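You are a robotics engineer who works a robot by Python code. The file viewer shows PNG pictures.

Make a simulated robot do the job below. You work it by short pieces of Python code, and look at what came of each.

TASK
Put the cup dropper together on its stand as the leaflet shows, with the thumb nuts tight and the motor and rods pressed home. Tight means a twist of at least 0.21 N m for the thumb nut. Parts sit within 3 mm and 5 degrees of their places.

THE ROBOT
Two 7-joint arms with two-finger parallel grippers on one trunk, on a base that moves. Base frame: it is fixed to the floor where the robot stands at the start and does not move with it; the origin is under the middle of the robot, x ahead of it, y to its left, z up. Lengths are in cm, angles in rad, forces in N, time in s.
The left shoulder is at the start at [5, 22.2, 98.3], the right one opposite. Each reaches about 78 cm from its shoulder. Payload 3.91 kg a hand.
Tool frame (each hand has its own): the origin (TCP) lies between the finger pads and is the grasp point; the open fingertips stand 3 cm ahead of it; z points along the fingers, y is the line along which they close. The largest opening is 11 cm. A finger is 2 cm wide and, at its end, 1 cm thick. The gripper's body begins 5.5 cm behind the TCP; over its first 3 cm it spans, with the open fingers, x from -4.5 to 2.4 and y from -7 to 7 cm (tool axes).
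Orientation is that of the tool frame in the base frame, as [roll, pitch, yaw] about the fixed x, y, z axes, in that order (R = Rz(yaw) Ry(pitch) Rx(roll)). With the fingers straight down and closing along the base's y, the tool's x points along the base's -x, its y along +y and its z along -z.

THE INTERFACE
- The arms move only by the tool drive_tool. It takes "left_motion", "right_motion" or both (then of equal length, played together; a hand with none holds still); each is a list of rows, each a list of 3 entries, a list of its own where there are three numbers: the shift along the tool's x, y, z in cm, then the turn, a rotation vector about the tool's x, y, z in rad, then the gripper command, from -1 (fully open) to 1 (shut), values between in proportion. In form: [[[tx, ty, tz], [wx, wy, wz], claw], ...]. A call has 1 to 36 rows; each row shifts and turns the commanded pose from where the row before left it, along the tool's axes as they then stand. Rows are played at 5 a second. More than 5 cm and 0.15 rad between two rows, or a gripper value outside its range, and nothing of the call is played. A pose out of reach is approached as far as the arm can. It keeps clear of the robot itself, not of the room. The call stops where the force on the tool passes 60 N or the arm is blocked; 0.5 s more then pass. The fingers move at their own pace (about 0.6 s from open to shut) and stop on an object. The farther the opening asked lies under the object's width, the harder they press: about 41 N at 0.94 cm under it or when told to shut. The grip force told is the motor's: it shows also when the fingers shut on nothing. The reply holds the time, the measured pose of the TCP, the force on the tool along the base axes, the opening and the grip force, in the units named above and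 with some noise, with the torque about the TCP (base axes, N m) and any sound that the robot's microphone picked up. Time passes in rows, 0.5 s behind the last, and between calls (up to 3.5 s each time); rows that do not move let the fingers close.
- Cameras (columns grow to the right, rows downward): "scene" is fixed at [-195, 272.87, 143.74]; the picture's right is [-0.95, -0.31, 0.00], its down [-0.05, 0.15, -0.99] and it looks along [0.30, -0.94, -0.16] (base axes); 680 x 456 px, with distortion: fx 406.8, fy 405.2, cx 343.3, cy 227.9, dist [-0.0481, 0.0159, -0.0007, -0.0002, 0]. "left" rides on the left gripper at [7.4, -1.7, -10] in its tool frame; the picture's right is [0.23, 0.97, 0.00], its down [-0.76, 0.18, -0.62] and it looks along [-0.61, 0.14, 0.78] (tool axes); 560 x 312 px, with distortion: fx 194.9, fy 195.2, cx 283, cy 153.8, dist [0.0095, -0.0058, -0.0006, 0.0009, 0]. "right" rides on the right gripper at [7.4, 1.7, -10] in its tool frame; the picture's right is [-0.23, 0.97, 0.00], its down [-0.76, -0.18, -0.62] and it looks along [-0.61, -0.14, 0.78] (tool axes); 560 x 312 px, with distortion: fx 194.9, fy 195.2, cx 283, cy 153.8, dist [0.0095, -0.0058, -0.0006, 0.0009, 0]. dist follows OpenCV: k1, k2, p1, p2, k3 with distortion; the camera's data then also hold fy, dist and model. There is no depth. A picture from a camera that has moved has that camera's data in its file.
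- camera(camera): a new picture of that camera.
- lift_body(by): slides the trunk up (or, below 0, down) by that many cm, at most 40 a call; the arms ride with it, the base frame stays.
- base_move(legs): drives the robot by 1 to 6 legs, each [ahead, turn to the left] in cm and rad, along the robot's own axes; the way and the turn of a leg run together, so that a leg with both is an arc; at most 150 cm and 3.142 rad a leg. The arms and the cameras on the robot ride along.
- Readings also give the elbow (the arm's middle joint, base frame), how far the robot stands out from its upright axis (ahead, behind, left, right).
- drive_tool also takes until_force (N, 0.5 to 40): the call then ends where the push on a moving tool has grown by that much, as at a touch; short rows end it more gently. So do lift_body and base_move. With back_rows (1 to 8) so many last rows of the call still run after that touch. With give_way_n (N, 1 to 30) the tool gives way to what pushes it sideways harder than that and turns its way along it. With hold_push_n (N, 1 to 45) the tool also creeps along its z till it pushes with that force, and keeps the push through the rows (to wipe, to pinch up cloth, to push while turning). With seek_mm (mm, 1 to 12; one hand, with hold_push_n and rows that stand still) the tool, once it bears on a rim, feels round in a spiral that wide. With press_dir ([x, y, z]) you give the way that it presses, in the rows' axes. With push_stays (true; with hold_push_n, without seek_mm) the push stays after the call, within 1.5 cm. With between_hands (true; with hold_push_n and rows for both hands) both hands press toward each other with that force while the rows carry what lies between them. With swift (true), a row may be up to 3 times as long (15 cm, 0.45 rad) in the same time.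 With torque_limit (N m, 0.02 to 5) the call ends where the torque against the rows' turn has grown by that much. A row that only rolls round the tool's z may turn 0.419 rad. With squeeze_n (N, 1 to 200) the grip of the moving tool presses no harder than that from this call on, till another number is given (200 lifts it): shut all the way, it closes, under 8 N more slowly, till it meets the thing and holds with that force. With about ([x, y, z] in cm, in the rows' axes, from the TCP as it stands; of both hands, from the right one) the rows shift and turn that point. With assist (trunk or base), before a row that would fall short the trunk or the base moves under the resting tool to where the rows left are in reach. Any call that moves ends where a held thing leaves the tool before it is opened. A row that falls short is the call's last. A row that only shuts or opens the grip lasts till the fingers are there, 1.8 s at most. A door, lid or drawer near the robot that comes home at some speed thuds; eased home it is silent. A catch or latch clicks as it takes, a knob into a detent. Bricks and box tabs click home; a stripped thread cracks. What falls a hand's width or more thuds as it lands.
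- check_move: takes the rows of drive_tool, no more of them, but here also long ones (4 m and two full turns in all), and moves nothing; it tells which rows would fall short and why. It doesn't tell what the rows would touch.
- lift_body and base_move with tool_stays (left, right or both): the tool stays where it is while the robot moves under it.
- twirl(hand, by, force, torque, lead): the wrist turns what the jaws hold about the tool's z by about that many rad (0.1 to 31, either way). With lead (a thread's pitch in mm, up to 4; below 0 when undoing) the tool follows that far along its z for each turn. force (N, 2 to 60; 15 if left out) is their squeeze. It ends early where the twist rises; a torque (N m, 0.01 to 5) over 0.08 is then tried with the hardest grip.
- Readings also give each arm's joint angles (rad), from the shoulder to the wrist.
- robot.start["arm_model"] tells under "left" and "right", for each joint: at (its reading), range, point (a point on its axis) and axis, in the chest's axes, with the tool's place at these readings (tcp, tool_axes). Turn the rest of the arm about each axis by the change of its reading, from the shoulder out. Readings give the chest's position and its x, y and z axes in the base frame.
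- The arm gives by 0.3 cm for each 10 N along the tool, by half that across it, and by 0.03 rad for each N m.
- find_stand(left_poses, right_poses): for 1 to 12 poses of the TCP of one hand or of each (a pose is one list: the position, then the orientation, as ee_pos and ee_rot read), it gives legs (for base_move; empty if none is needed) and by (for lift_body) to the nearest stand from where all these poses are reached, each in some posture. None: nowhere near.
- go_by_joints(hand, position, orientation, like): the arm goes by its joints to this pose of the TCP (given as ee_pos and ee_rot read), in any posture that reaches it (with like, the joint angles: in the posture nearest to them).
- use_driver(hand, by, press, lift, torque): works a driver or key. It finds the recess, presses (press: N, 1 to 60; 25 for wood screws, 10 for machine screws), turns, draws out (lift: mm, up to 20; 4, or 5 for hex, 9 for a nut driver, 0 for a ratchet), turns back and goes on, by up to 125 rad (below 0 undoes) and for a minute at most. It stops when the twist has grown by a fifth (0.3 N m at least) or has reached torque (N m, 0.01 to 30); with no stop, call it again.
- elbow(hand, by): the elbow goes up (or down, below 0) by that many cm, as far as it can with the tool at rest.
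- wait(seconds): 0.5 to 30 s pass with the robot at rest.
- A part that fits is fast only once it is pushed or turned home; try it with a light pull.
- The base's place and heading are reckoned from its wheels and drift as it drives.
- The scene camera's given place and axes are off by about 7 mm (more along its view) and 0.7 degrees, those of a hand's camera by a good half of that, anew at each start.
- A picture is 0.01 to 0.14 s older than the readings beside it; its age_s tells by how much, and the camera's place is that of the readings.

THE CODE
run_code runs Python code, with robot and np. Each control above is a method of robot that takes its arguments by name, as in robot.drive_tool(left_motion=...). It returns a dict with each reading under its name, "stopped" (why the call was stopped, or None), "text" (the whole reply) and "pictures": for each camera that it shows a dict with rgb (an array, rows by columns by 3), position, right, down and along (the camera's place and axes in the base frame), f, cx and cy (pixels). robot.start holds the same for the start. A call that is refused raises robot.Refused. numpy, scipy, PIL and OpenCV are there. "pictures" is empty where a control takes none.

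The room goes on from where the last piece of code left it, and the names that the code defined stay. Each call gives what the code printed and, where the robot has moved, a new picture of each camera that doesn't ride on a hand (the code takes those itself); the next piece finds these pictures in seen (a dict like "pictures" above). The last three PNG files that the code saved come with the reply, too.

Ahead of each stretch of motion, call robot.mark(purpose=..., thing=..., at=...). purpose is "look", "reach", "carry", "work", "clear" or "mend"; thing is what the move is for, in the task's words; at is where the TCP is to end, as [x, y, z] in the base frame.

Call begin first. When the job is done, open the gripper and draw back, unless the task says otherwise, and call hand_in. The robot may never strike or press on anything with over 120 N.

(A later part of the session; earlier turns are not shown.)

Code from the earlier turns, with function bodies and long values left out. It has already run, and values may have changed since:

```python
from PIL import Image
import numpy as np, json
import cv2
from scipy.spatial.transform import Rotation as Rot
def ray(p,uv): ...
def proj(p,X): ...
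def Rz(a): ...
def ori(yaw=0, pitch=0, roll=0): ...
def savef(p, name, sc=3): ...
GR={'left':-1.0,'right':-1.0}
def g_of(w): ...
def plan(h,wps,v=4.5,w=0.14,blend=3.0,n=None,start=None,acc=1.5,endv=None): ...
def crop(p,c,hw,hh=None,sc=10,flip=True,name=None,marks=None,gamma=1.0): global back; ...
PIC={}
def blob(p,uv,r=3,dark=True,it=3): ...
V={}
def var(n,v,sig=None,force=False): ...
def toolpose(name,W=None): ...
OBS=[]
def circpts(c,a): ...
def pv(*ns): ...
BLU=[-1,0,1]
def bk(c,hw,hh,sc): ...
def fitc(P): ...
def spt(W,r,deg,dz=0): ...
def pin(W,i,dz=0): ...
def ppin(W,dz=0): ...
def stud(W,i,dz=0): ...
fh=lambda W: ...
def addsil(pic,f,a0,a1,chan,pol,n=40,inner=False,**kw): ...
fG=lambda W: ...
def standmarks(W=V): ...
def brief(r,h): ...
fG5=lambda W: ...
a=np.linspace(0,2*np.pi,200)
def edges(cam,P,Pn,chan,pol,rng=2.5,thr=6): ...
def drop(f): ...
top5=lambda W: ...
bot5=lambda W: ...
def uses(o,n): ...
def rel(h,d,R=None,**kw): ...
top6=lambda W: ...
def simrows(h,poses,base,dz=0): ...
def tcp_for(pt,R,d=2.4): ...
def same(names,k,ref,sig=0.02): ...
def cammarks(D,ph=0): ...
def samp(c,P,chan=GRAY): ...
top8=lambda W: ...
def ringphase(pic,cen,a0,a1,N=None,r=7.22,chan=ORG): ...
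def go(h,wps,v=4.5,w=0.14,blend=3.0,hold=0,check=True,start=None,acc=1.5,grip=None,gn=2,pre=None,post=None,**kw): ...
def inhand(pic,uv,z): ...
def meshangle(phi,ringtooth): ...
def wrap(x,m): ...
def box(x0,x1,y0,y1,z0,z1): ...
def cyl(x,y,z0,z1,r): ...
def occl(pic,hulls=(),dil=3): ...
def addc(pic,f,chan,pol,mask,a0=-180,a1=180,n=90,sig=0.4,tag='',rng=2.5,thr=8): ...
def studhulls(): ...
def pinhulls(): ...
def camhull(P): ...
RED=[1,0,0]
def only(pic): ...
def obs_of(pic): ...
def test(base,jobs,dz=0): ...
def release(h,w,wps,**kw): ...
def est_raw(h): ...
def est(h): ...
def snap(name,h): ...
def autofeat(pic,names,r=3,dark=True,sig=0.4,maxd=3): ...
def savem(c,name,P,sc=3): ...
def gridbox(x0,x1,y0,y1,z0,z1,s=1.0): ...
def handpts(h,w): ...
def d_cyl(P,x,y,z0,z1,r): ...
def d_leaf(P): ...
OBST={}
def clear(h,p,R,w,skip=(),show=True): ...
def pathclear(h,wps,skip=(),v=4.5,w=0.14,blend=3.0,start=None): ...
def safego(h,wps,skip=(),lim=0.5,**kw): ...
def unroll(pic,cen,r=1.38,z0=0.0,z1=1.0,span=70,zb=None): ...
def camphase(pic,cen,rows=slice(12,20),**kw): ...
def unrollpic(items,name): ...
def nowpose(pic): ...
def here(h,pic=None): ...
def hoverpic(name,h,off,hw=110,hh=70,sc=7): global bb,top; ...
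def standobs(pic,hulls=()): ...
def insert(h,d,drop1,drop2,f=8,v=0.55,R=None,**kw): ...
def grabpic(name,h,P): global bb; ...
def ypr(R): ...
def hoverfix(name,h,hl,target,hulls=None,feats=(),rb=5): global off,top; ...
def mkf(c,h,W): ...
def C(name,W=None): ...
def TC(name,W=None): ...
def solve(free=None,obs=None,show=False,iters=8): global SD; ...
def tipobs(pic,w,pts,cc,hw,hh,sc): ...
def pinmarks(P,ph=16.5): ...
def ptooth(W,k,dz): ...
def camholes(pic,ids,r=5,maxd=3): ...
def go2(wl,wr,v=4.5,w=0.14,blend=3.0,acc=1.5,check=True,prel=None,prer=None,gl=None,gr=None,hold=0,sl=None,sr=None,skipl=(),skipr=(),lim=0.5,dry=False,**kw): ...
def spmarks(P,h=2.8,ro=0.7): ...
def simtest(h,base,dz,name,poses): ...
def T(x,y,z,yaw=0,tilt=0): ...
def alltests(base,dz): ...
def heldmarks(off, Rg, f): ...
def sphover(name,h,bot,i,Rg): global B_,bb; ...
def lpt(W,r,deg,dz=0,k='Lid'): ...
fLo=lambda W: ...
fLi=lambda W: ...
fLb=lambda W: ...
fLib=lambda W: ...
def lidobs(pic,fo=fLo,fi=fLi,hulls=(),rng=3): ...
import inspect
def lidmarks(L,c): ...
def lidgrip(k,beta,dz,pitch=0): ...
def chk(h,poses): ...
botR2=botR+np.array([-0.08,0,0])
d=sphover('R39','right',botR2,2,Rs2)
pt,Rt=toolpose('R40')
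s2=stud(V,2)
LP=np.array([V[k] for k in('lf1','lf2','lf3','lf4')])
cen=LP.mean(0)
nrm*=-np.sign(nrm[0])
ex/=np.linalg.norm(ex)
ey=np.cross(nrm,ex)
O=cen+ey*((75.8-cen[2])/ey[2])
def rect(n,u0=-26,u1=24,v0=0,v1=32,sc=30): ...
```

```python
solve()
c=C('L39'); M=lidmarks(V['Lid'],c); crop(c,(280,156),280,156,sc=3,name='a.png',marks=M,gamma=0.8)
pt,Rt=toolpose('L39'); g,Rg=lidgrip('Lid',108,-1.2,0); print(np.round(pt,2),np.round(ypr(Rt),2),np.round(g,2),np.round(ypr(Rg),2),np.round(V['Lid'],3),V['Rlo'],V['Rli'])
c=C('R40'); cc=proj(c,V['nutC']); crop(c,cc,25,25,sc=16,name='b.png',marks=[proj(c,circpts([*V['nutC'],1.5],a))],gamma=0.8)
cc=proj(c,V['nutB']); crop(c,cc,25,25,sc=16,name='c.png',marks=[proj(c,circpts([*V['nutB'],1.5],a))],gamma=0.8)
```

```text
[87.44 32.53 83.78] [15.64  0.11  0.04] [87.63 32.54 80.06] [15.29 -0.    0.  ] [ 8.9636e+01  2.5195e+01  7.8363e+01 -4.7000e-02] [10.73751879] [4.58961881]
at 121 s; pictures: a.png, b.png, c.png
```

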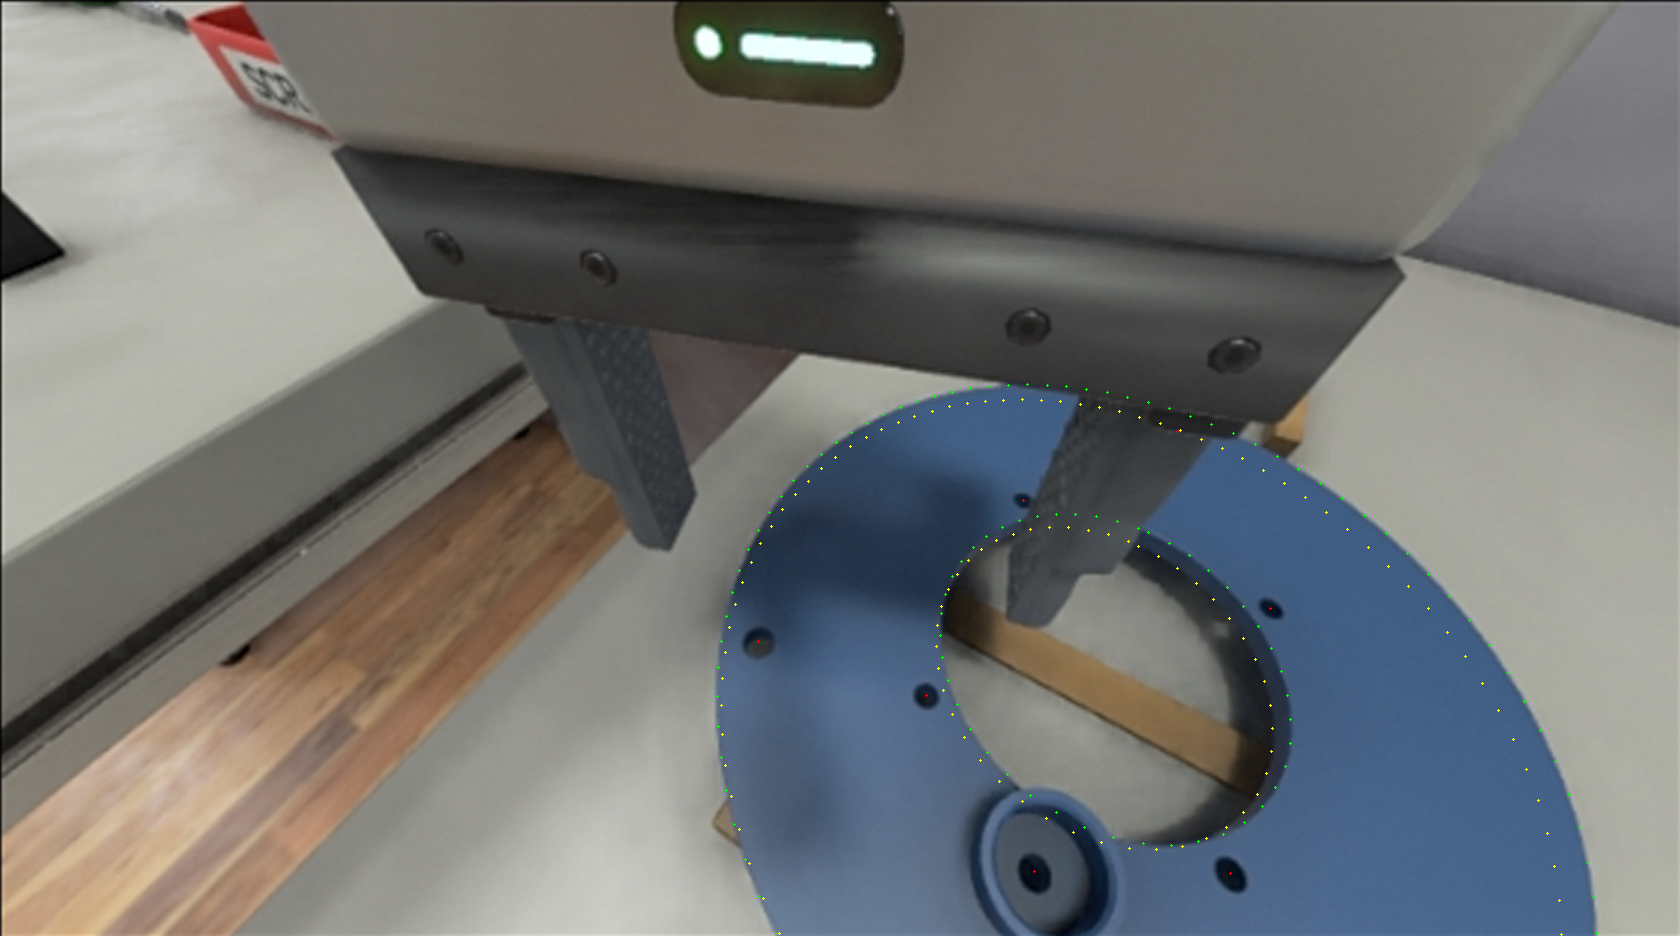

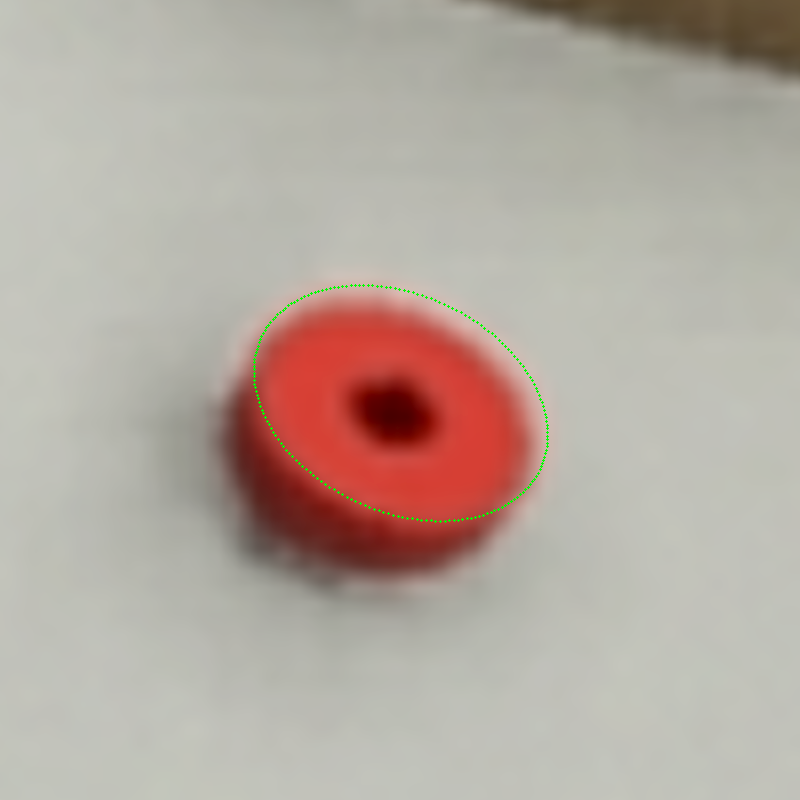

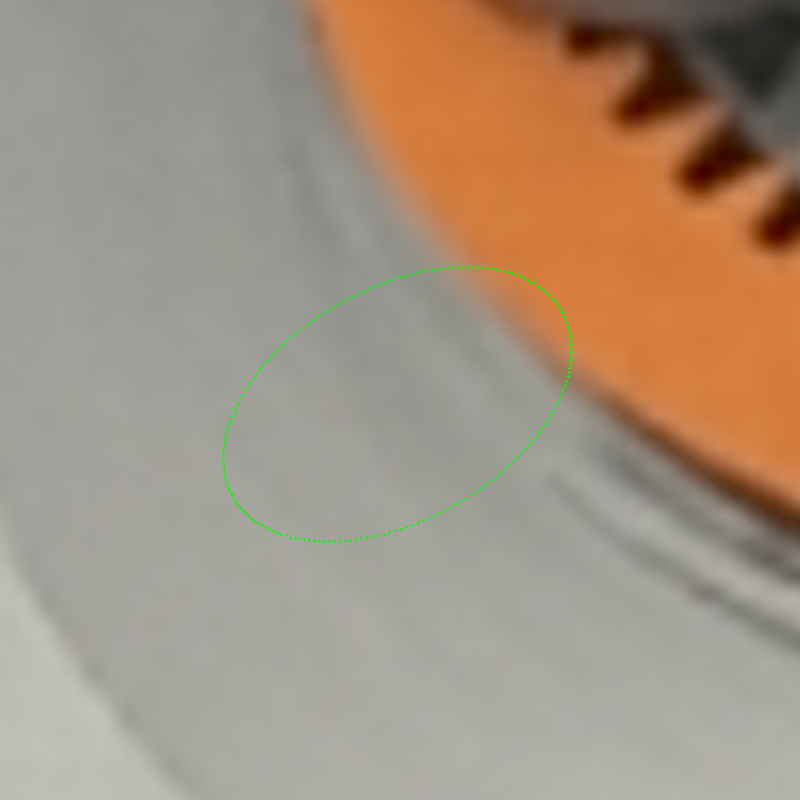

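```python
pr,Rr=est('right'); o=g_of(2.0); o5=g_of(5.0)
RnC=ori(-5,0); nC=np.array([V['nutC'][0],V['nutC'][1],76.05+0.35]); gC=tcp_for(nC,RnC,2.9); print(gC)
wr=[(pr+[0,0,5.5],Rr,o),(pr+[4,-7,6.5],None,o5),(gC+[-2,-3,17],RnC,o5),(gC+[0,0,9],RnC,o5),(gC+[0,0,3.2],RnC,o5)]
g,Rg=lidgrip('Lid',108,-1.2,0)
wl=[(g+[0,0,1.5],Rg,g_of(8.2)),(g,Rg,g_of(7.6))]
GRold=dict(GR); GR['right']=o
go2(wl,wr,v=4.0,prer=[[[0,0,0],[0,0,0],o]]*2,acc=2.5,gl=1,sl=here('left','L39'),skipl=('lid',),skipr=('spC','stud2','nutC'),dry=True)
GR.update(GRold)
```

```text
[ 78.8748795  -22.15874854  79.3       ]
left clear [(1.36, 'table'), (20.12, 'plate'), (21.35, 'nutB'), (23.26, 'camB')]
right clear [(0.85, 'camD'), (2.09, 'plate'), (3.8, 'table'), (4.22, 'camC'), (4.67, 'pinion')]
hands apart 51.1 rows 18
every row is in reach
at 121 s; pictures: scene
```

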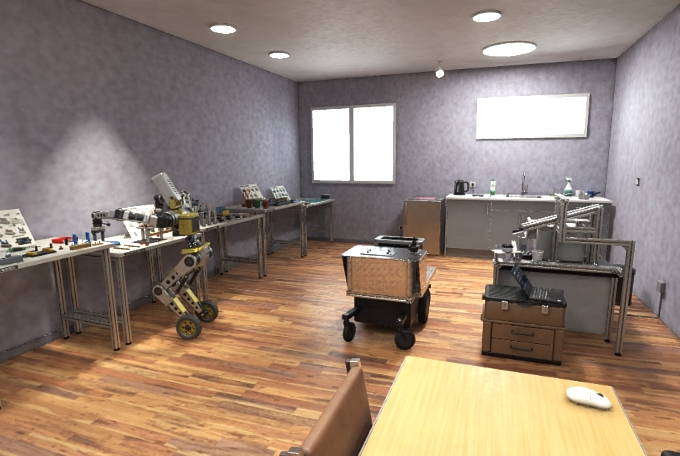

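```python
robot.mark(purpose='reach',thing='lid (right hand lets go of the spacer and reaches for a thumb nut)',at=[float(x) for x in g])
GR['right']=o
r=go2(wl,wr,v=4.0,prer=[[[0,0,0],[0,0,0],o]]*2,acc=2.5,gl=1,sl=here('left','L39'),skipl=('lid',),skipr=('spC','stud2','nutC'))
snap('L40','left'); snap('R41','right')
c=C('L40'); crop(c,(280,156),280,156,sc=3,name='a.png',marks=lidmarks(V['Lid'],c),gamma=0.8)
c=C('R41'); crop(c,(280,156),280,156,sc=3,name='b.png',marks=[proj(c,circpts([*V['nutC'],1.4],a))],gamma=0.8)
```

```text
left clear [(1.36, 'table'), (20.12, 'plate'), (21.35, 'nutB'), (23.26, 'camB')]
right clear [(0.85, 'camD'), (2.09, 'plate'), (3.8, 'table'), (4.22, 'camC'), (4.67, 'pinion')]
hands apart 51.1 rows 18
left t 125.4 pos [87.45 32.74 80.13] ypr [15.5  0.2 -0. ] F [0.1, -0.1, 0.4] T [0.0, 0.05, 0.01] w 6.17 gf 40.8 stopped: None
   q [1.728, 0.302, -1.983, 0.782, -1.206, 1.424, -2.684] elbow [59.25, 36.06, 102.46] chest [33.11, -0.37, 98.74]
   >> stops so far: 1
   est-aim [-0.15  0.1   0.07] [ 0.13 -0.17  0.17]
right t 125.4 pos [ 78.97 -21.96  82.38] ypr [-4.8 -0.1 -0.3] F [0.0, 0.4, 0.0] T [0.0, 0.03, -0.04] w 5.0 gf 0.1 stopped: None
   q [2.131, 1.173, -2.152, 1.96, -1.4, 1.445, -2.11] elbow [60.89, -44.21, 104.78] chest [33.11, -0.37, 98.74]
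   >> stops so far: 1
   est-aim [ 0.08  0.08 -0.06] [-0.21  0.07  0.31]
at 125 s; pictures: scene, a.png, b.png
```

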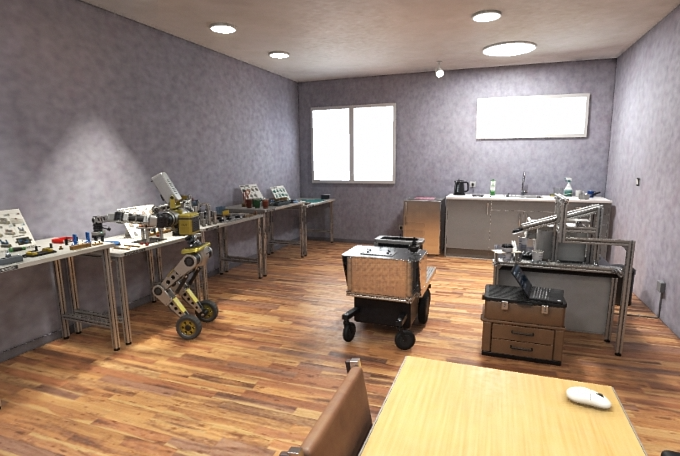

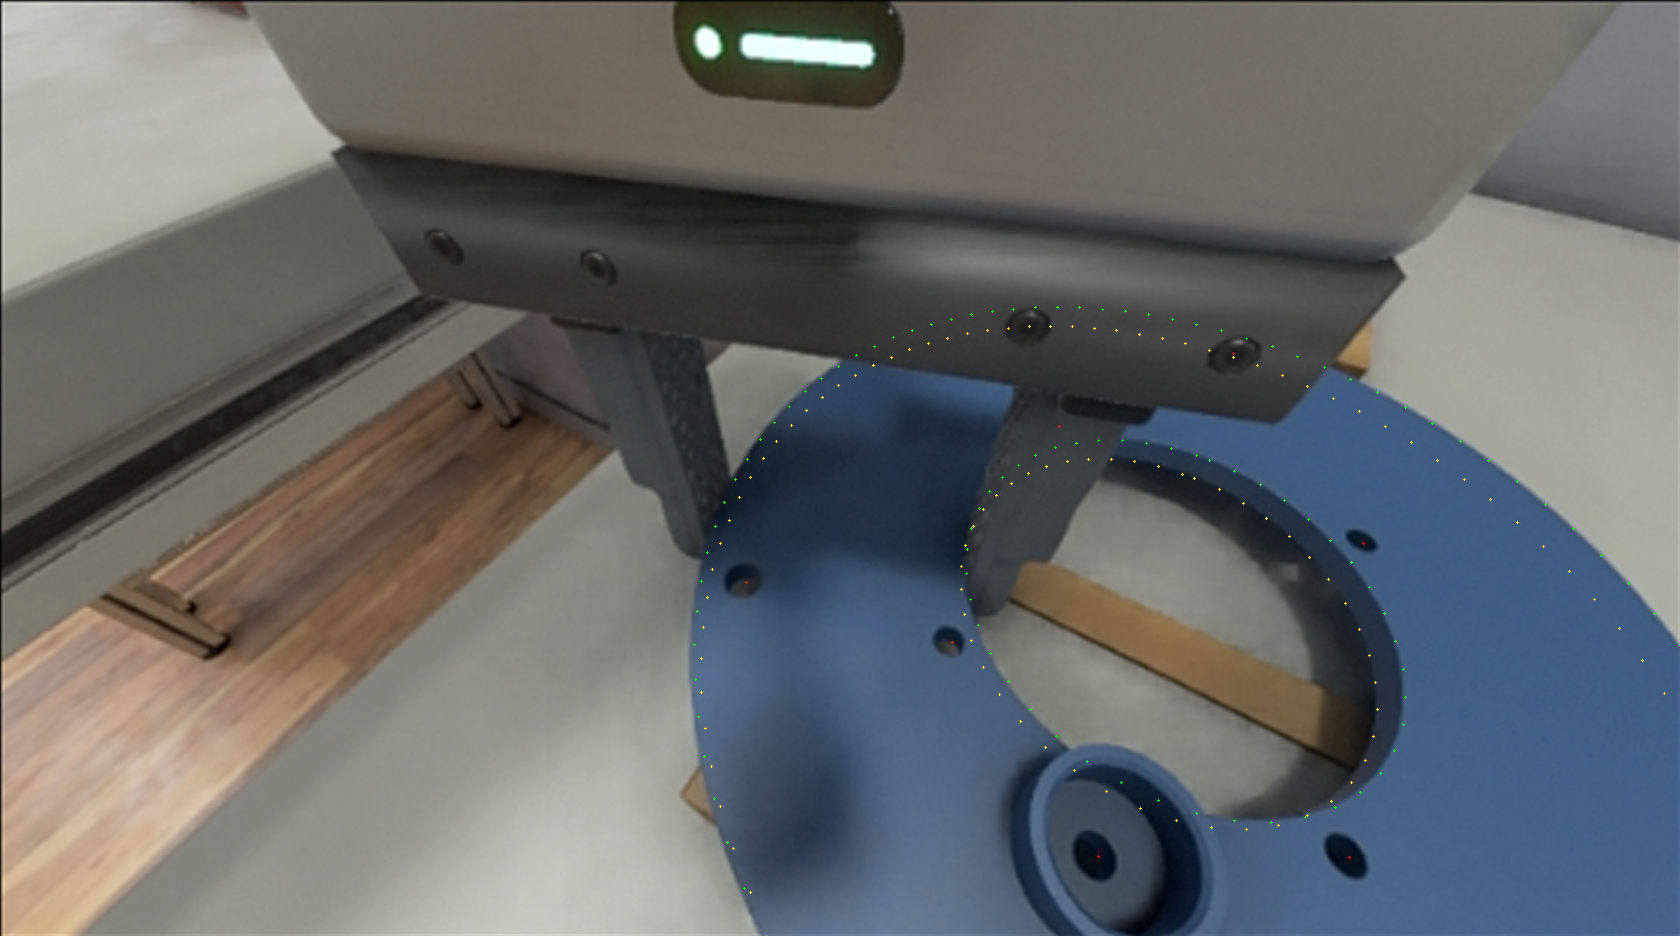

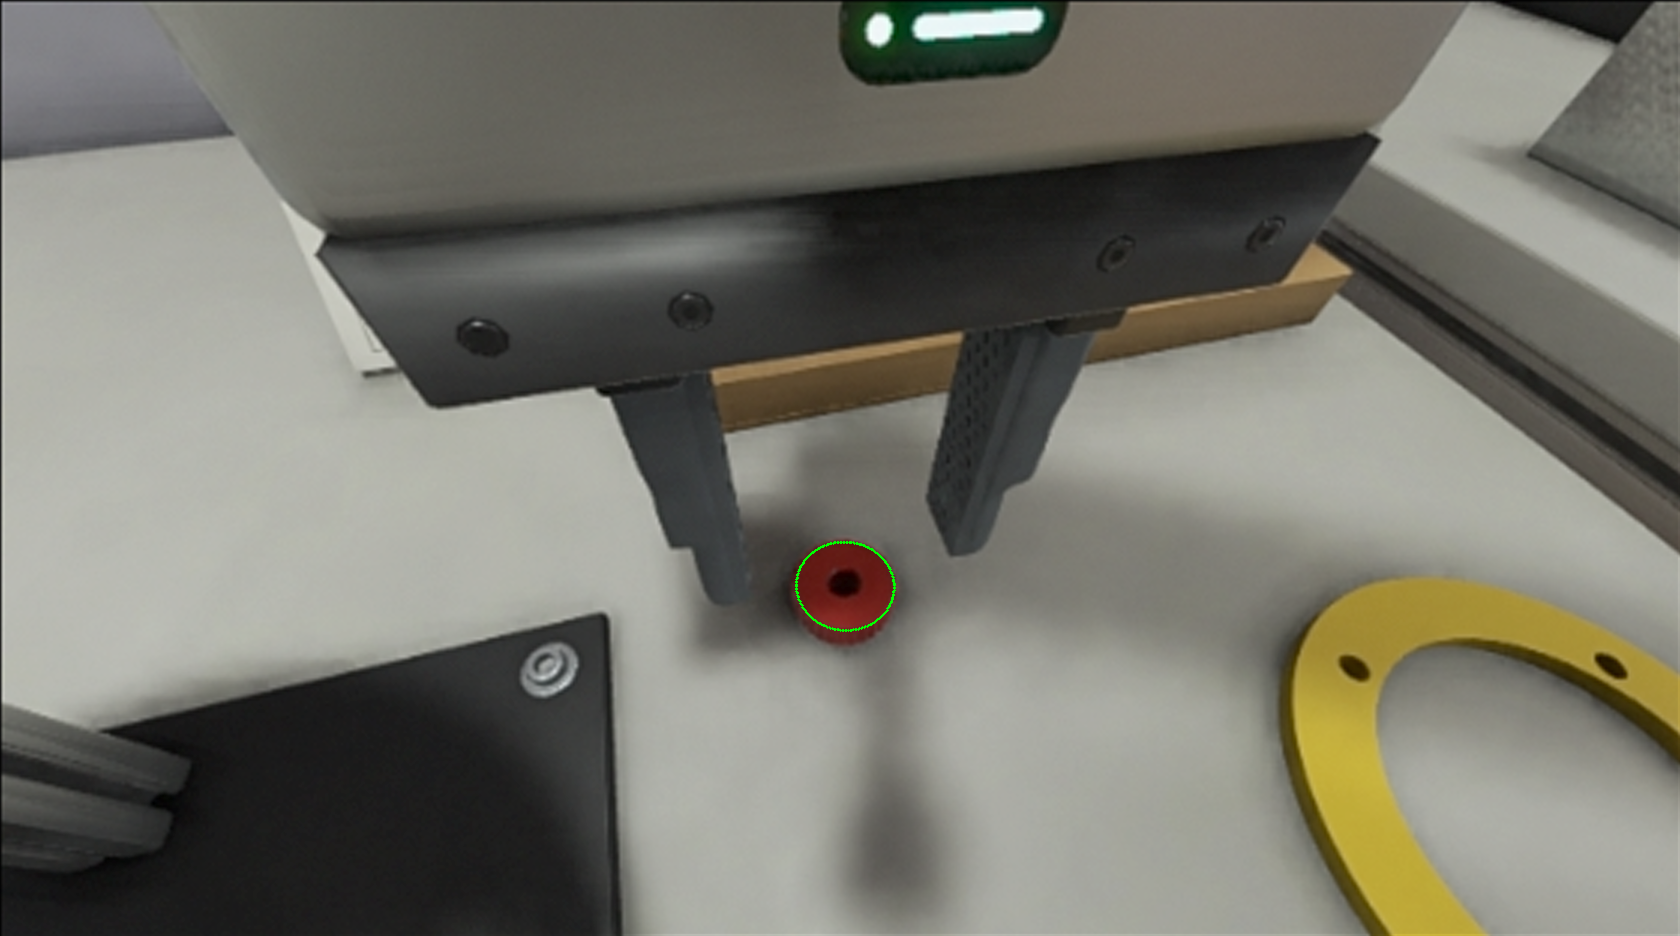

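```python
from scipy.optimize import least_squares
c=C('L40')
for k,d_,r_ in(('lh0',120,9.69),('lr0',135,5.277),('lr1',225,5.277),('lr2',315,5.277),('col',180,5.97)):
    uv=proj(c,lpt(V,r_,d_)); print(k,np.round(uv,1),np.round(blob(c,uv,9,True,it=5)-uv,1))
cc=proj(c,lpt(V,7.5,130)); crop(c,cc,60,30,sc=12,name='a.png',marks=[proj(c,circpts([*lpt(V,9.69,120),0.45],a[::4])),proj(c,circpts([*lpt(V,5.277,135),0.36],a[::4]))])
cc=proj(c,lpt(V,5.5,200)); crop(c,cc,70,45,sc=10,name='b.png',marks=[proj(c,circpts([*lpt(V,5.97,180),0.4],a[::4])),proj(c,circpts([*lpt(V,5.97,180),1.15],a[::4])),proj(c,circpts([*lpt(V,5.97,180,1.2),1.15],a[::4])),proj(c,circpts([*lpt(V,5.97,180,1.2),1.45],a[::4])),proj(c,circpts([*lpt(V,5.277,225),0.36],a[::4]))])
c=C('R41'); cc=proj(c,V['nutC']); crop(c,cc,30,28,sc=16,name='c.png',marks=[proj(c,circpts([*V['nutC'],1.4],a[::2])),proj(c,circpts([*V['nutC'],.4],a[::4])),(proj(c,circpts([*V['nutC'][:2],76.06,1.4],a[::2])),(0,255,255))],gamma=0.7)
```

```text
lh0 [311.1 118. ] [1.3 2.1]
lr0 [242.5  97.7] [1.2 1.1]
lr1 [110.2  26.1] [1.1 0.5]
lr2 [105.6 131. ] [ 3.2 -1.6]
col [193.8  26.4] [ 1.3 -0. ]
at 125 s; pictures: a.png, b.png, c.png
```

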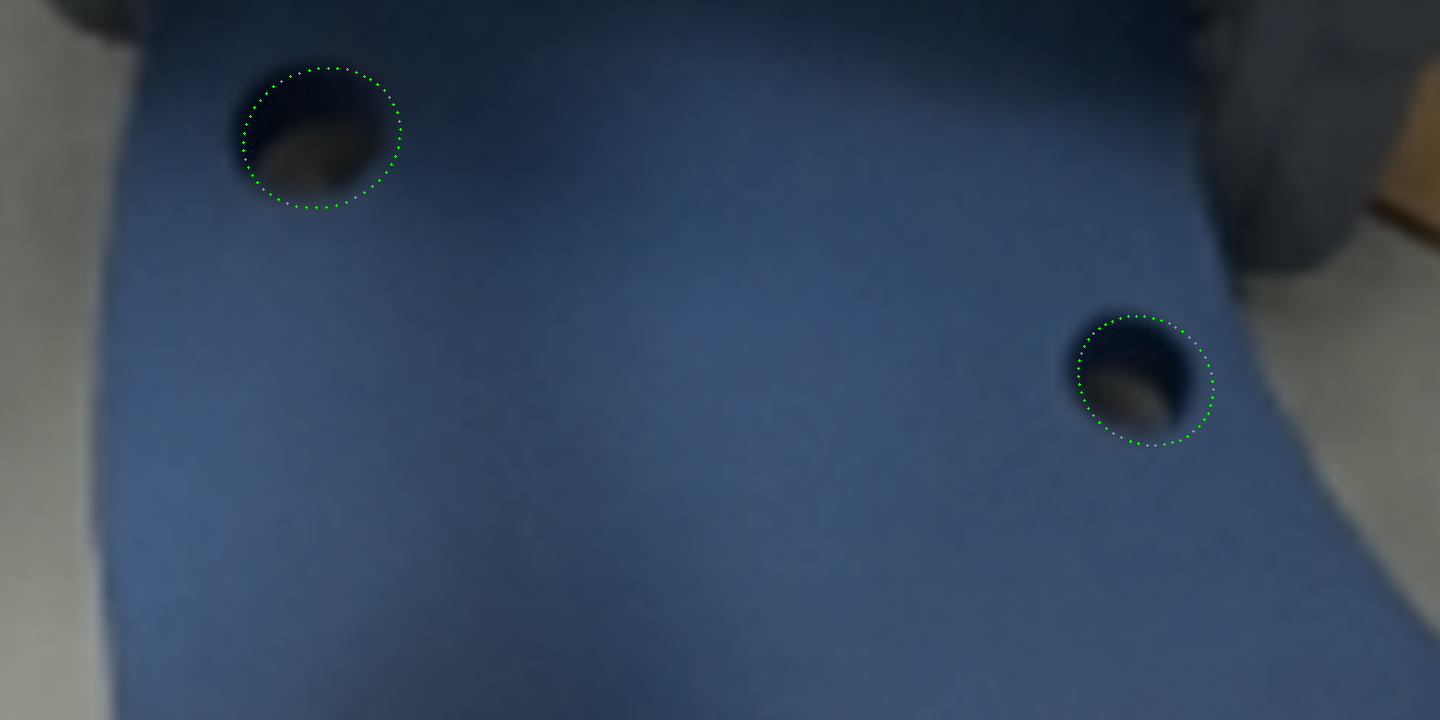

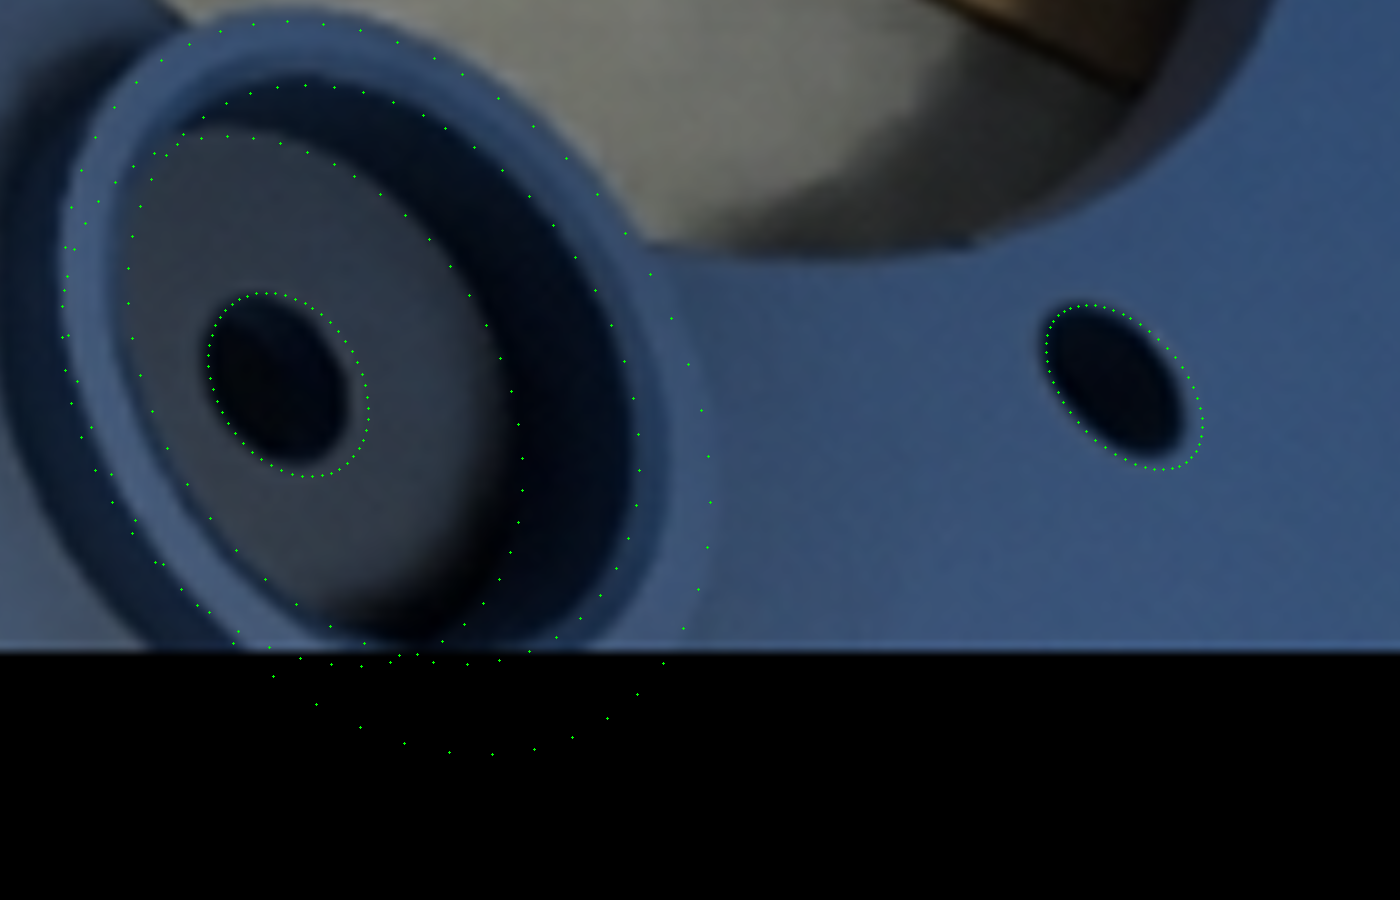

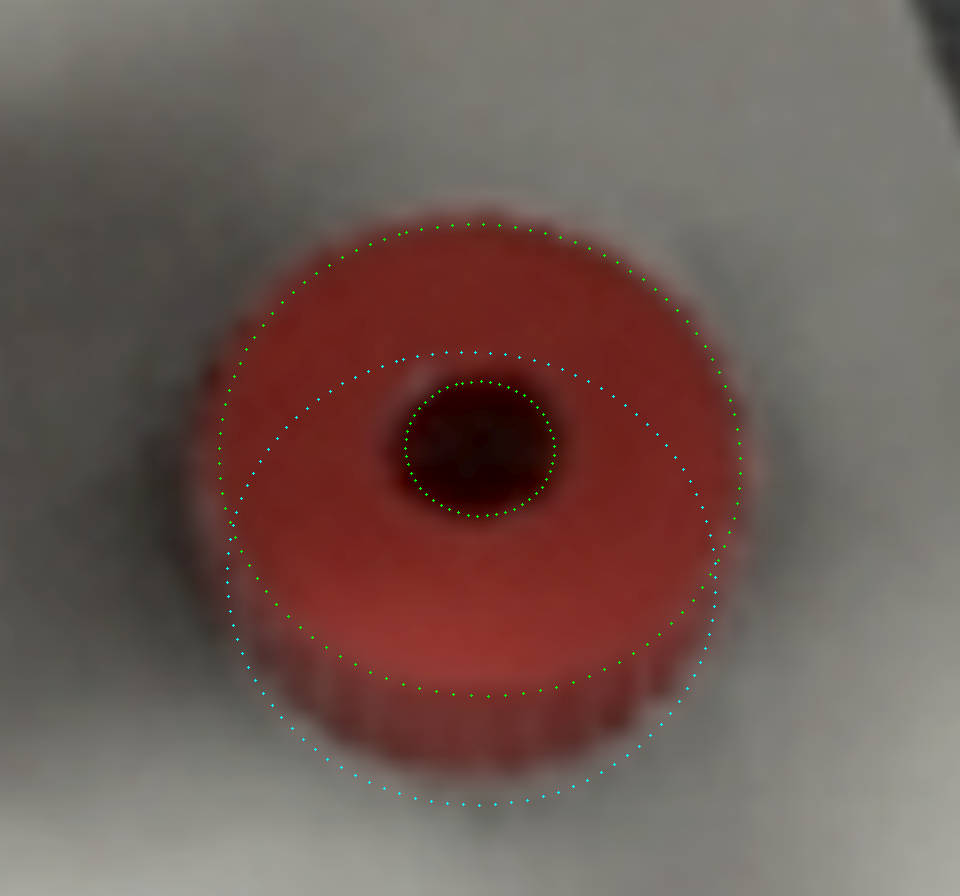

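```python
print(RED,BLU)
var('rnut',[1.5],[0.2]); var('znut',[77.35],[0.5]); var('znutb',[76.1],[0.5])
for k in 'ABC': var('n'+k,V['nut'+k][:2],[1,1])
def nutobs(pic,k):
    c=C(pic); n=V['n'+k]; cp=c['position']; uv=proj(c,[n[0],n[1],77.3])
    if not(15<uv[0]<545 and 15<uv[1]<297): return
    S=V['S']; m=occl(pic,[cyl(S[0],S[1],88.4,92.4,11)],dil=3)
    if m[int(uv[1]),int(uv[0])]: return
    px=c['rgb'][int(uv[1]),int(uv[0])].astype(int)
    if px[0]<1.5*px[1]: return
    dd=np.hypot(cp[0]-n[0],cp[1]-n[1]); a0=np.degrees(np.arctan2(cp[1]-n[1],cp[0]-n[0])); dist=np.linalg.norm(cp-[n[0],n[1],77])
    if dist>38: return
    ft=lambda W,k=k:[*W['n'+k],W['znut'][0],W['rnut'][0]]; fb=lambda W,k=k:[*W['n'+k],W['znutb'][0],W['rnut'][0]]
    n1=len(addc(pic,ft,RED,-1,m,a0+95,a0+265,n=16,tag='nuttop'+k,thr=10,rng=2.5)); n2=len(addc(pic,fb,RED,-1,m,a0-70,a0+70,n=14,tag='nutbot'+k,thr=8,rng=2.5))
    print(pic,k,n1,n2,round(dist),round(np.degrees(np.arctan2(cp[2]-77,dd))),end=' | ')
for pic in PIC:
    if PIC[pic]['stand']>=1:
        for k in 'ABC': nutobs(pic,k)
autofeat('R41',['nutC','yh2','yh3'],r=7,maxd=3)
solve(); print(); print({k:np.round(V[k],2) for k in('rnut','znut','znutb','nA','nB','nC','nutA','nutB','nutC','zt')},{k:np.round(SD[k],2) for k in('znut','znutb','nC')})
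```

```text
[1, 0, 0] [-1, 0, 1]
L10 B 14 0 33 61 | L11 B 8 0 30 58 | L22 C 16 0 36 52 | R36 C 15 1 18 49 | L36 B 16 2 34 66 | L37 B 10 2 34 66 | L38 A 14 1 28 63 | L38 B 14 1 29 61 | R40 C 16 0 36 49 | R41 C 4 1 18 63 |    nutC [0.1 0.1]   yh2 [ 1.  -2.4]   yh3 [-0.1  0.1]

Traceback (most recent call last):
  File "code98", line 21, in <module>
    solve(); print(); print({k:np.round(V[k],2) for k in('rnut','znut','znutb','nA','nB','nC','nutA','nutB','nutC','zt')},{k:np.round(SD[k],2) for k in('znut','znutb','nC')})
                                                                                                                                      ~~^^^
KeyError: 'znutb'
at 125 s; pictures: none, as the robot has not moved
```

```python
OBS[:]=[o for o in OBS if not o['tag'].startswith(('nuttop','nutbot'))]
NRED=lambda im:200*(im[...,0]-0.5*im[...,1]-0.5*im[...,2])/(im.sum(2)/3+60)
def nutobs(pic,k):
    c=C(pic); n=V['n'+k]; cp=c['position']; uv=proj(c,[n[0],n[1],77.3])
    if not(15<uv[0]<545 and 15<uv[1]<297): return
    S=V['S']; m=occl(pic,[cyl(S[0],S[1],88.4,92.4,11)],dil=3)
    if m[int(uv[1]),int(uv[0])]: return
    px=c['rgb'][int(uv[1]),int(uv[0])].astype(int)
    if px[0]<1.5*px[1]: return
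    dd=np.hypot(cp[0]-n[0],cp[1]-n[1]); a0=np.degrees(np.arctan2(cp[1]-n[1],cp[0]-n[0])); dist=np.linalg.norm(cp-[n[0],n[1],77])
    if dist>48: return
    ft=lambda W,k=k:[*W['n'+k],W['znut'][0],W['rnut'][0]]; fb=lambda W,k=k:[*W['n'+k],W['znutb'][0],W['rnut'][0]]
    n1=len(addc(pic,ft,NRED,-1,m,a0+95,a0+265,n=16,tag='nuttop'+k,thr=15,rng=2.8)); n2=len(addc(pic,fb,NRED,-1,m,a0-70,a0+70,n=14,tag='nutbot'+k,thr=15,rng=2.8))
    print(pic,k,n1,n2,round(dist),round(np.degrees(np.arctan2(cp[2]-77,dd))),end=' | ')
V['rnut'][0]=1.5; V['znut'][0]=77.35
for k in 'ABC': V['n'+k]=V['nut'+k][:2].copy()
for pic in PIC:
    if PIC[pic]['stand']>=1:
        for k in 'ABC': nutobs(pic,k)
solve(); print(); print({k:np.round(V[k],2) for k in('rnut','znut','znutb','nA','nB','nC','nutA','nutB','nutC','zt')},{k:np.round(SD[k],2) for k in('znut','znutb','nC')})
for n,fn in(('R36','a.png'),('R41','b.png')):
    c=C(n); cc=proj(c,V['nutC']); crop(c,cc,30,28,sc=14,name=fn,marks=[proj(c,circpts([*V['nC'],V['znut'][0],V['rnut'][0]],a[::2])),proj(c,circpts([*V['nC'],V['znut'][0],.4],a[::4])),(proj(c,circpts([*V['nC'],V['znutb'][0],V['rnut'][0]],a[::2])),(0,255,255))],gamma=0.7)
```

```text
L10 B 16 14 33 61 | L11 B 16 14 30 58 | R13 C 16 14 38 62 | L22 C 16 9 36 52 | R33 C 16 14 39 69 | R36 C 13 0 18 50 | L36 B 16 14 34 66 | L37 B 16 14 34 66 | L38 A 16 14 28 63 | L38 B 16 14 29 61 | R39 A 16 14 43 51 | R39 C 16 14 41 55 | R40 A 16 10 38 45 | R40 C 16 14 36 49 | R41 C 16 11 18 63 | 
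{'rnut': array([1.4]), 'znut': array([77.49]), 'znutb': array([76.6]), 'nA': array([57.92, 13.39]), 'nB': array([65.34, 11.25]), 'nC': array([ 78.9 , -22.16]), 'nutA': array([57.91, 13.46, 77.42]), 'nutB': array([65.34, 11.26, 77.49]), 'nutC': array([ 78.89, -22.18,  77.5 ]), 'zt': array([76.06])} {'znut': array([0.07]), 'znutb': array([0.07]), 'nC': array([0.04, 0.03])}
at 125 s; pictures: a.png, b.png
```

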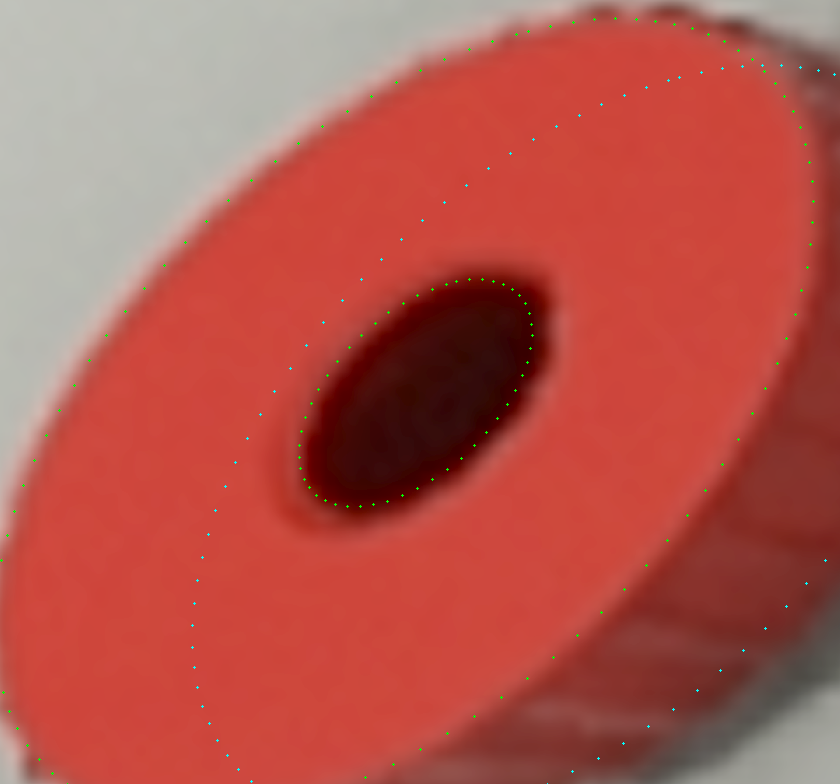

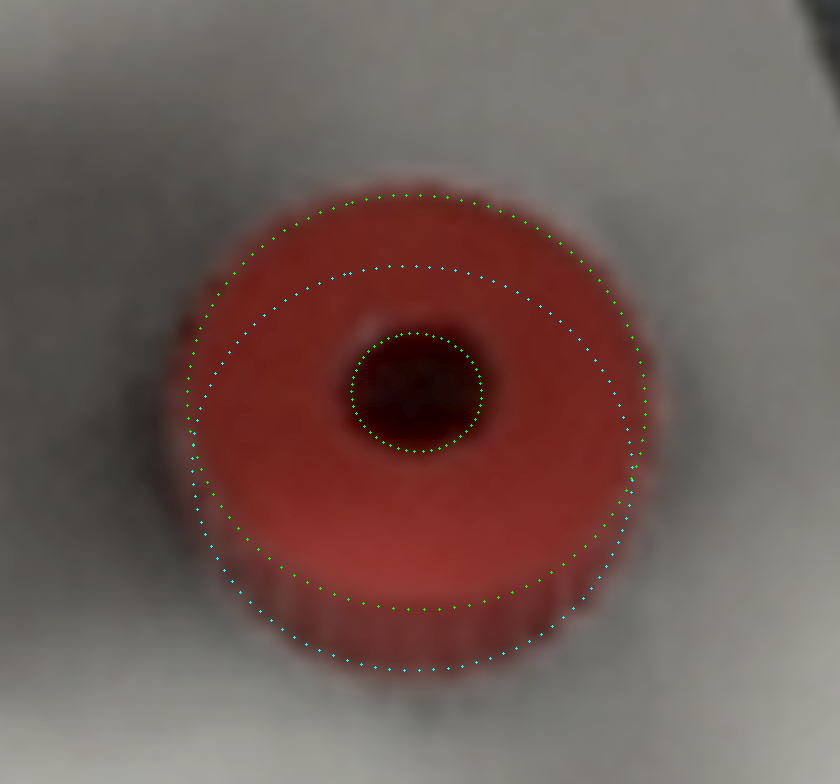

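```python
def lidcirc():
    P=lambda r,d:(r*np.cos(np.radians(d)),r*np.sin(np.radians(d)))
    L=[('lh%d'%d,*P(V['rstud'][0],d),0,0.44,1) for d in(0,120,240)]+[('lr%d'%d,*P(V['rrod'][0],d),0,0.33,1) for d in(45,135,225,315)]+[('col',*P(V['rpp'][0],180),0,0.36,1)]
    return L
def fitlid(pic,t0,R0,prior=(.3,.3,.3,.02,.02,.02),name=None,it=2):
    """lid pose (top centre t, axes R) in the tool frame"""
    tc=TC(pic); m=occl(pic,dil=3); t,R=t0.copy(),R0.copy(); colh=cyl(-V['rpp'][0],0,0,1.25,1.55)
    for _ in range(it):
        W=lambda P:np.atleast_2d(P)@R.T+t; cp=R.T@(tc['position']-t); a0=np.arctan2(cp[1],cp[0]); dd=np.hypot(*cp[:2]); obs=[]
        mc=np.zeros((312,560),np.uint8); cv2.fillConvexPoly(mc,cv2.convexHull(proj(tc,W(colh)).round().astype(np.int32)),1); mc=(cv2.dilate(mc,np.ones((5,5),np.uint8))>0)|m
        def ge(cx,cy,r,aa,pol,mask,chan=BLU,thr=10):
            uv=edges(tc,W(circpts([cx,cy,0,r],aa)),W(circpts([cx,cy,0,r+.05],aa)),chan,pol,2.5,thr)
            return uv[~mask[uv[:,1].round().astype(int),uv[:,0].round().astype(int)]] if len(uv) else uv
        for nm,cx,cy,cz,r,pol in lidcirc():
            uv=ge(cx,cy,r,np.linspace(0,2*np.pi,25)[:-1],1,m if nm=='col' else mc,chan=[0,0,1] if nm=='col' else BLU,thr=6)
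            if len(uv)>=16: obs.append((nm,cx,cy,r,uv,True))
        hw=np.arccos(min(1,10.74/dd)); uv=ge(0,0,V['Rlo'][0],np.linspace(a0+hw+.05,a0+2*np.pi-hw-.05,140),-1,mc); obs.append(('out',0,0,V['Rlo'][0],uv,False))
        hi=np.arccos(min(1,4.59/dd)); uv=ge(0,0,V['Rli'][0],np.linspace(a0-hi+.05,a0+hi-.05,40),1,mc); obs.append(('in',0,0,V['Rli'][0],uv,False))
        rays=[np.array([ray(tc,q) for q in o[4]]) if len(o[4]) else np.zeros((0,3)) for o in obs]
        def res(x,show=False):
            Rx=Rot.from_rotvec(x[3:6]).as_matrix()@R0; tx=t0+x[:3]; cp=Rx.T@(tc['position']-tx); out=[]
            for o,rr in zip(obs,rays):
                if not len(rr): continue
                d=rr@Rx; s=-cp[2]/d[:,2]; P=cp+d*s[:,None]; e=np.hypot(P[:,0]-o[1],P[:,1]-o[2])-o[3]
                if o[5]: e=e-np.median(e)
                if show: print('  ',o[0],len(e),'mean %.3f rms %.3f'%(e.mean(),np.sqrt((e**2).mean())),end='')
                out.append(e/(s*0.002*np.sqrt(max(1,len(e)/8))))
            return np.r_[np.concatenate(out),x[:6]/np.array(prior)]
        x=least_squares(res,np.zeros(6),loss='soft_l1').x; t=t0+x[:3]; R=Rot.from_rotvec(x[3:]).as_matrix()@R0
    res(x,True); print('\n  shift',np.round(x[:3],3),'turn',np.round(np.degrees(x[3:]),2))
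    return t,R
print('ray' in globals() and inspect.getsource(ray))
```

```text
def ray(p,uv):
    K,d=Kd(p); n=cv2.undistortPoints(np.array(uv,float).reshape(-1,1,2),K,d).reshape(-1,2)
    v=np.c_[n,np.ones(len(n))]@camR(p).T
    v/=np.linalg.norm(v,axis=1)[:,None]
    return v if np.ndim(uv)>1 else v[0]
at 125 s; pictures: none, as the robot has not moved
```

```python
pt,Rt=toolpose('L40'); t0=Rt.T@(V['Lid'][:3]-pt); R0=Rt.T@Rz(np.degrees(V['Lid'][3]))
tL,RL=fitlid('L40',t0,R0,prior=(.3,.3,.05,.003,.003,.02)); print(np.round(tL,3),np.round(np.degrees(Rot.from_matrix(Rt@RL).as_euler('xyz')),2),np.round(pt+Rt@tL,2))
tL2,RL2=fitlid('L40',t0,R0); print(np.round(tL2,3),np.round(np.degrees(Rot.from_matrix(Rt@RL2).as_euler('xyz')),2),np.round(pt+Rt@tL2,2))
def lidtool(ztop,tL,RL):
    S=V['S']; Rt=Rz(np.degrees(S[3]))@RL.T; return np.array([S[0],S[1],ztop])-Rt@tL,Rt
zh=V['S'][2]+5.28+0.8+0.8
q,Rq=lidtool(zh,tL,RL); print(q,ypr(Rq))
pl,Rl=here('left','L40')
wl=[(pl+[0,0,3],Rl,1),(pl+[-3,-4,17],Rl,1),(q+[4,7,3.5],Rq,1),(q+[0,0,1.8],Rq,1),(q,Rq,1)]
gC=tcp_for([*V['nC'],76.06+0.33],RnC,2.9); pr,Rr=here('right','R41'); print(gC,toolpose('R41')[0])
wr=[(gC+[0,0,1.2],RnC,g_of(4.6)),(gC,RnC,g_of(4.2))]
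go2(wl,wr,v=3.6,acc=2.5,gr=1,sl=(pl,Rl),sr=(pr,Rr),skipl=('lid',),skipr=('nutC',),dry=True)
# the lid's own clearance along the way
rows,seq=plan('left',wl,3.6,0.14,3.0,start=(pl,Rl),acc=2.5)
for p,R,g_ in seq:
    cL=p+R@tL; print(np.round(cL,1),'to stand',round(np.hypot(*(cL[:2]-V['S'][:2]))-21.6,1),'leaf',round(d_leaf(circpts([*cL,10.8],a)).min(),1),end=' | ')
```

```text
lr135 23 mean -0.002 rms 0.016   lr225 24 mean 0.001 rms 0.008   lr315 24 mean -0.000 rms 0.016   col 24 mean -0.001 rms 0.009   out 41 mean -0.004 rms 0.020   in 17 mean -0.003 rms 0.011
  shift [-0.008  0.096 -0.062] turn [ 0.09 -0.05 -0.06]
[-0.095 -7.666  1.708] [-0.06 -0.08 -2.63] [89.62 25.3  78.41]
   lr135 23 mean -0.001 rms 0.015   lr225 24 mean 0.001 rms 0.008   lr315 24 mean -0.001 rms 0.016   col 24 mean -0.001 rms 0.009   out 41 mean -0.007 rms 0.021   in 17 mean -0.003 rms 0.011
  shift [-0.008  0.096 -0.062] turn [ 0.09 -0.06 -0.05]
[-0.095 -7.666  1.708] [-0.07 -0.09 -2.64] [89.62 25.3  78.41]
[67.66931097  3.52547307 98.00227482] (np.float64(15.255787853674743), np.float64(0.14655510872207847), np.float64(0.16542774201713548))
[ 78.89774479 -22.15865103  79.29      ] [ 78.98707659 -22.09533081  82.41888347]
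left clear [(0.84, 'stud1'), (1.97, 'table'), (2.65, 'spB'), (3.08, 'camA'), (3.18, 'camB')]
right clear [(0.59, 'table'), (1.95, 'plate'), (4.29, 'motor'), (4.82, 'rod0'), (5.51, 'camC')]
hands apart 33.7 rows 19
every row is in reach
[89.7 25.2 79.1] to stand 13.6 leaf 21.5 | [89.6 25.1 81.1] to stand 13.4 leaf 21.6 | [89.1 24.4 84.3] to stand 12.6 leaf 21.5 | [88.4 23.5 87.6] to stand 11.4 leaf 21.4 | [87.6 22.5 90.9] to stand 10.2 leaf 21.5 | [86.9 21.5 94. ] to stand 8.9 leaf 21.6 | [85.4 19.4 95.8] to stand 6.4 leaf 21.1 | [83.4 16.7 96.5] to stand 3.1 leaf 20.3 | [81.4 13.9 97.2] to stand -0.4 leaf 19.8 | [79.5 11.1 97.8] to stand -3.8 leaf 19.7 | [77.5  8.3 98.5] to stand -7.2 leaf 20.0 | [75.5  5.6 99.2] to stand -10.6 leaf 20.6 | [73.6  2.7 99.5] to stand -14.0 leaf 21.4 | [71.8 -0.2 98.9] to stand -17.5 leaf 21.9 | [70.4 -2.8 98. ] to stand -20.4 leaf 22.4 | [69.8 -3.8 97. ] to stand -21.6 leaf 22.3 | [69.8 -3.8 96.3] to stand -21.6 leaf 22.0 |
at 125 s; pictures: scene
```

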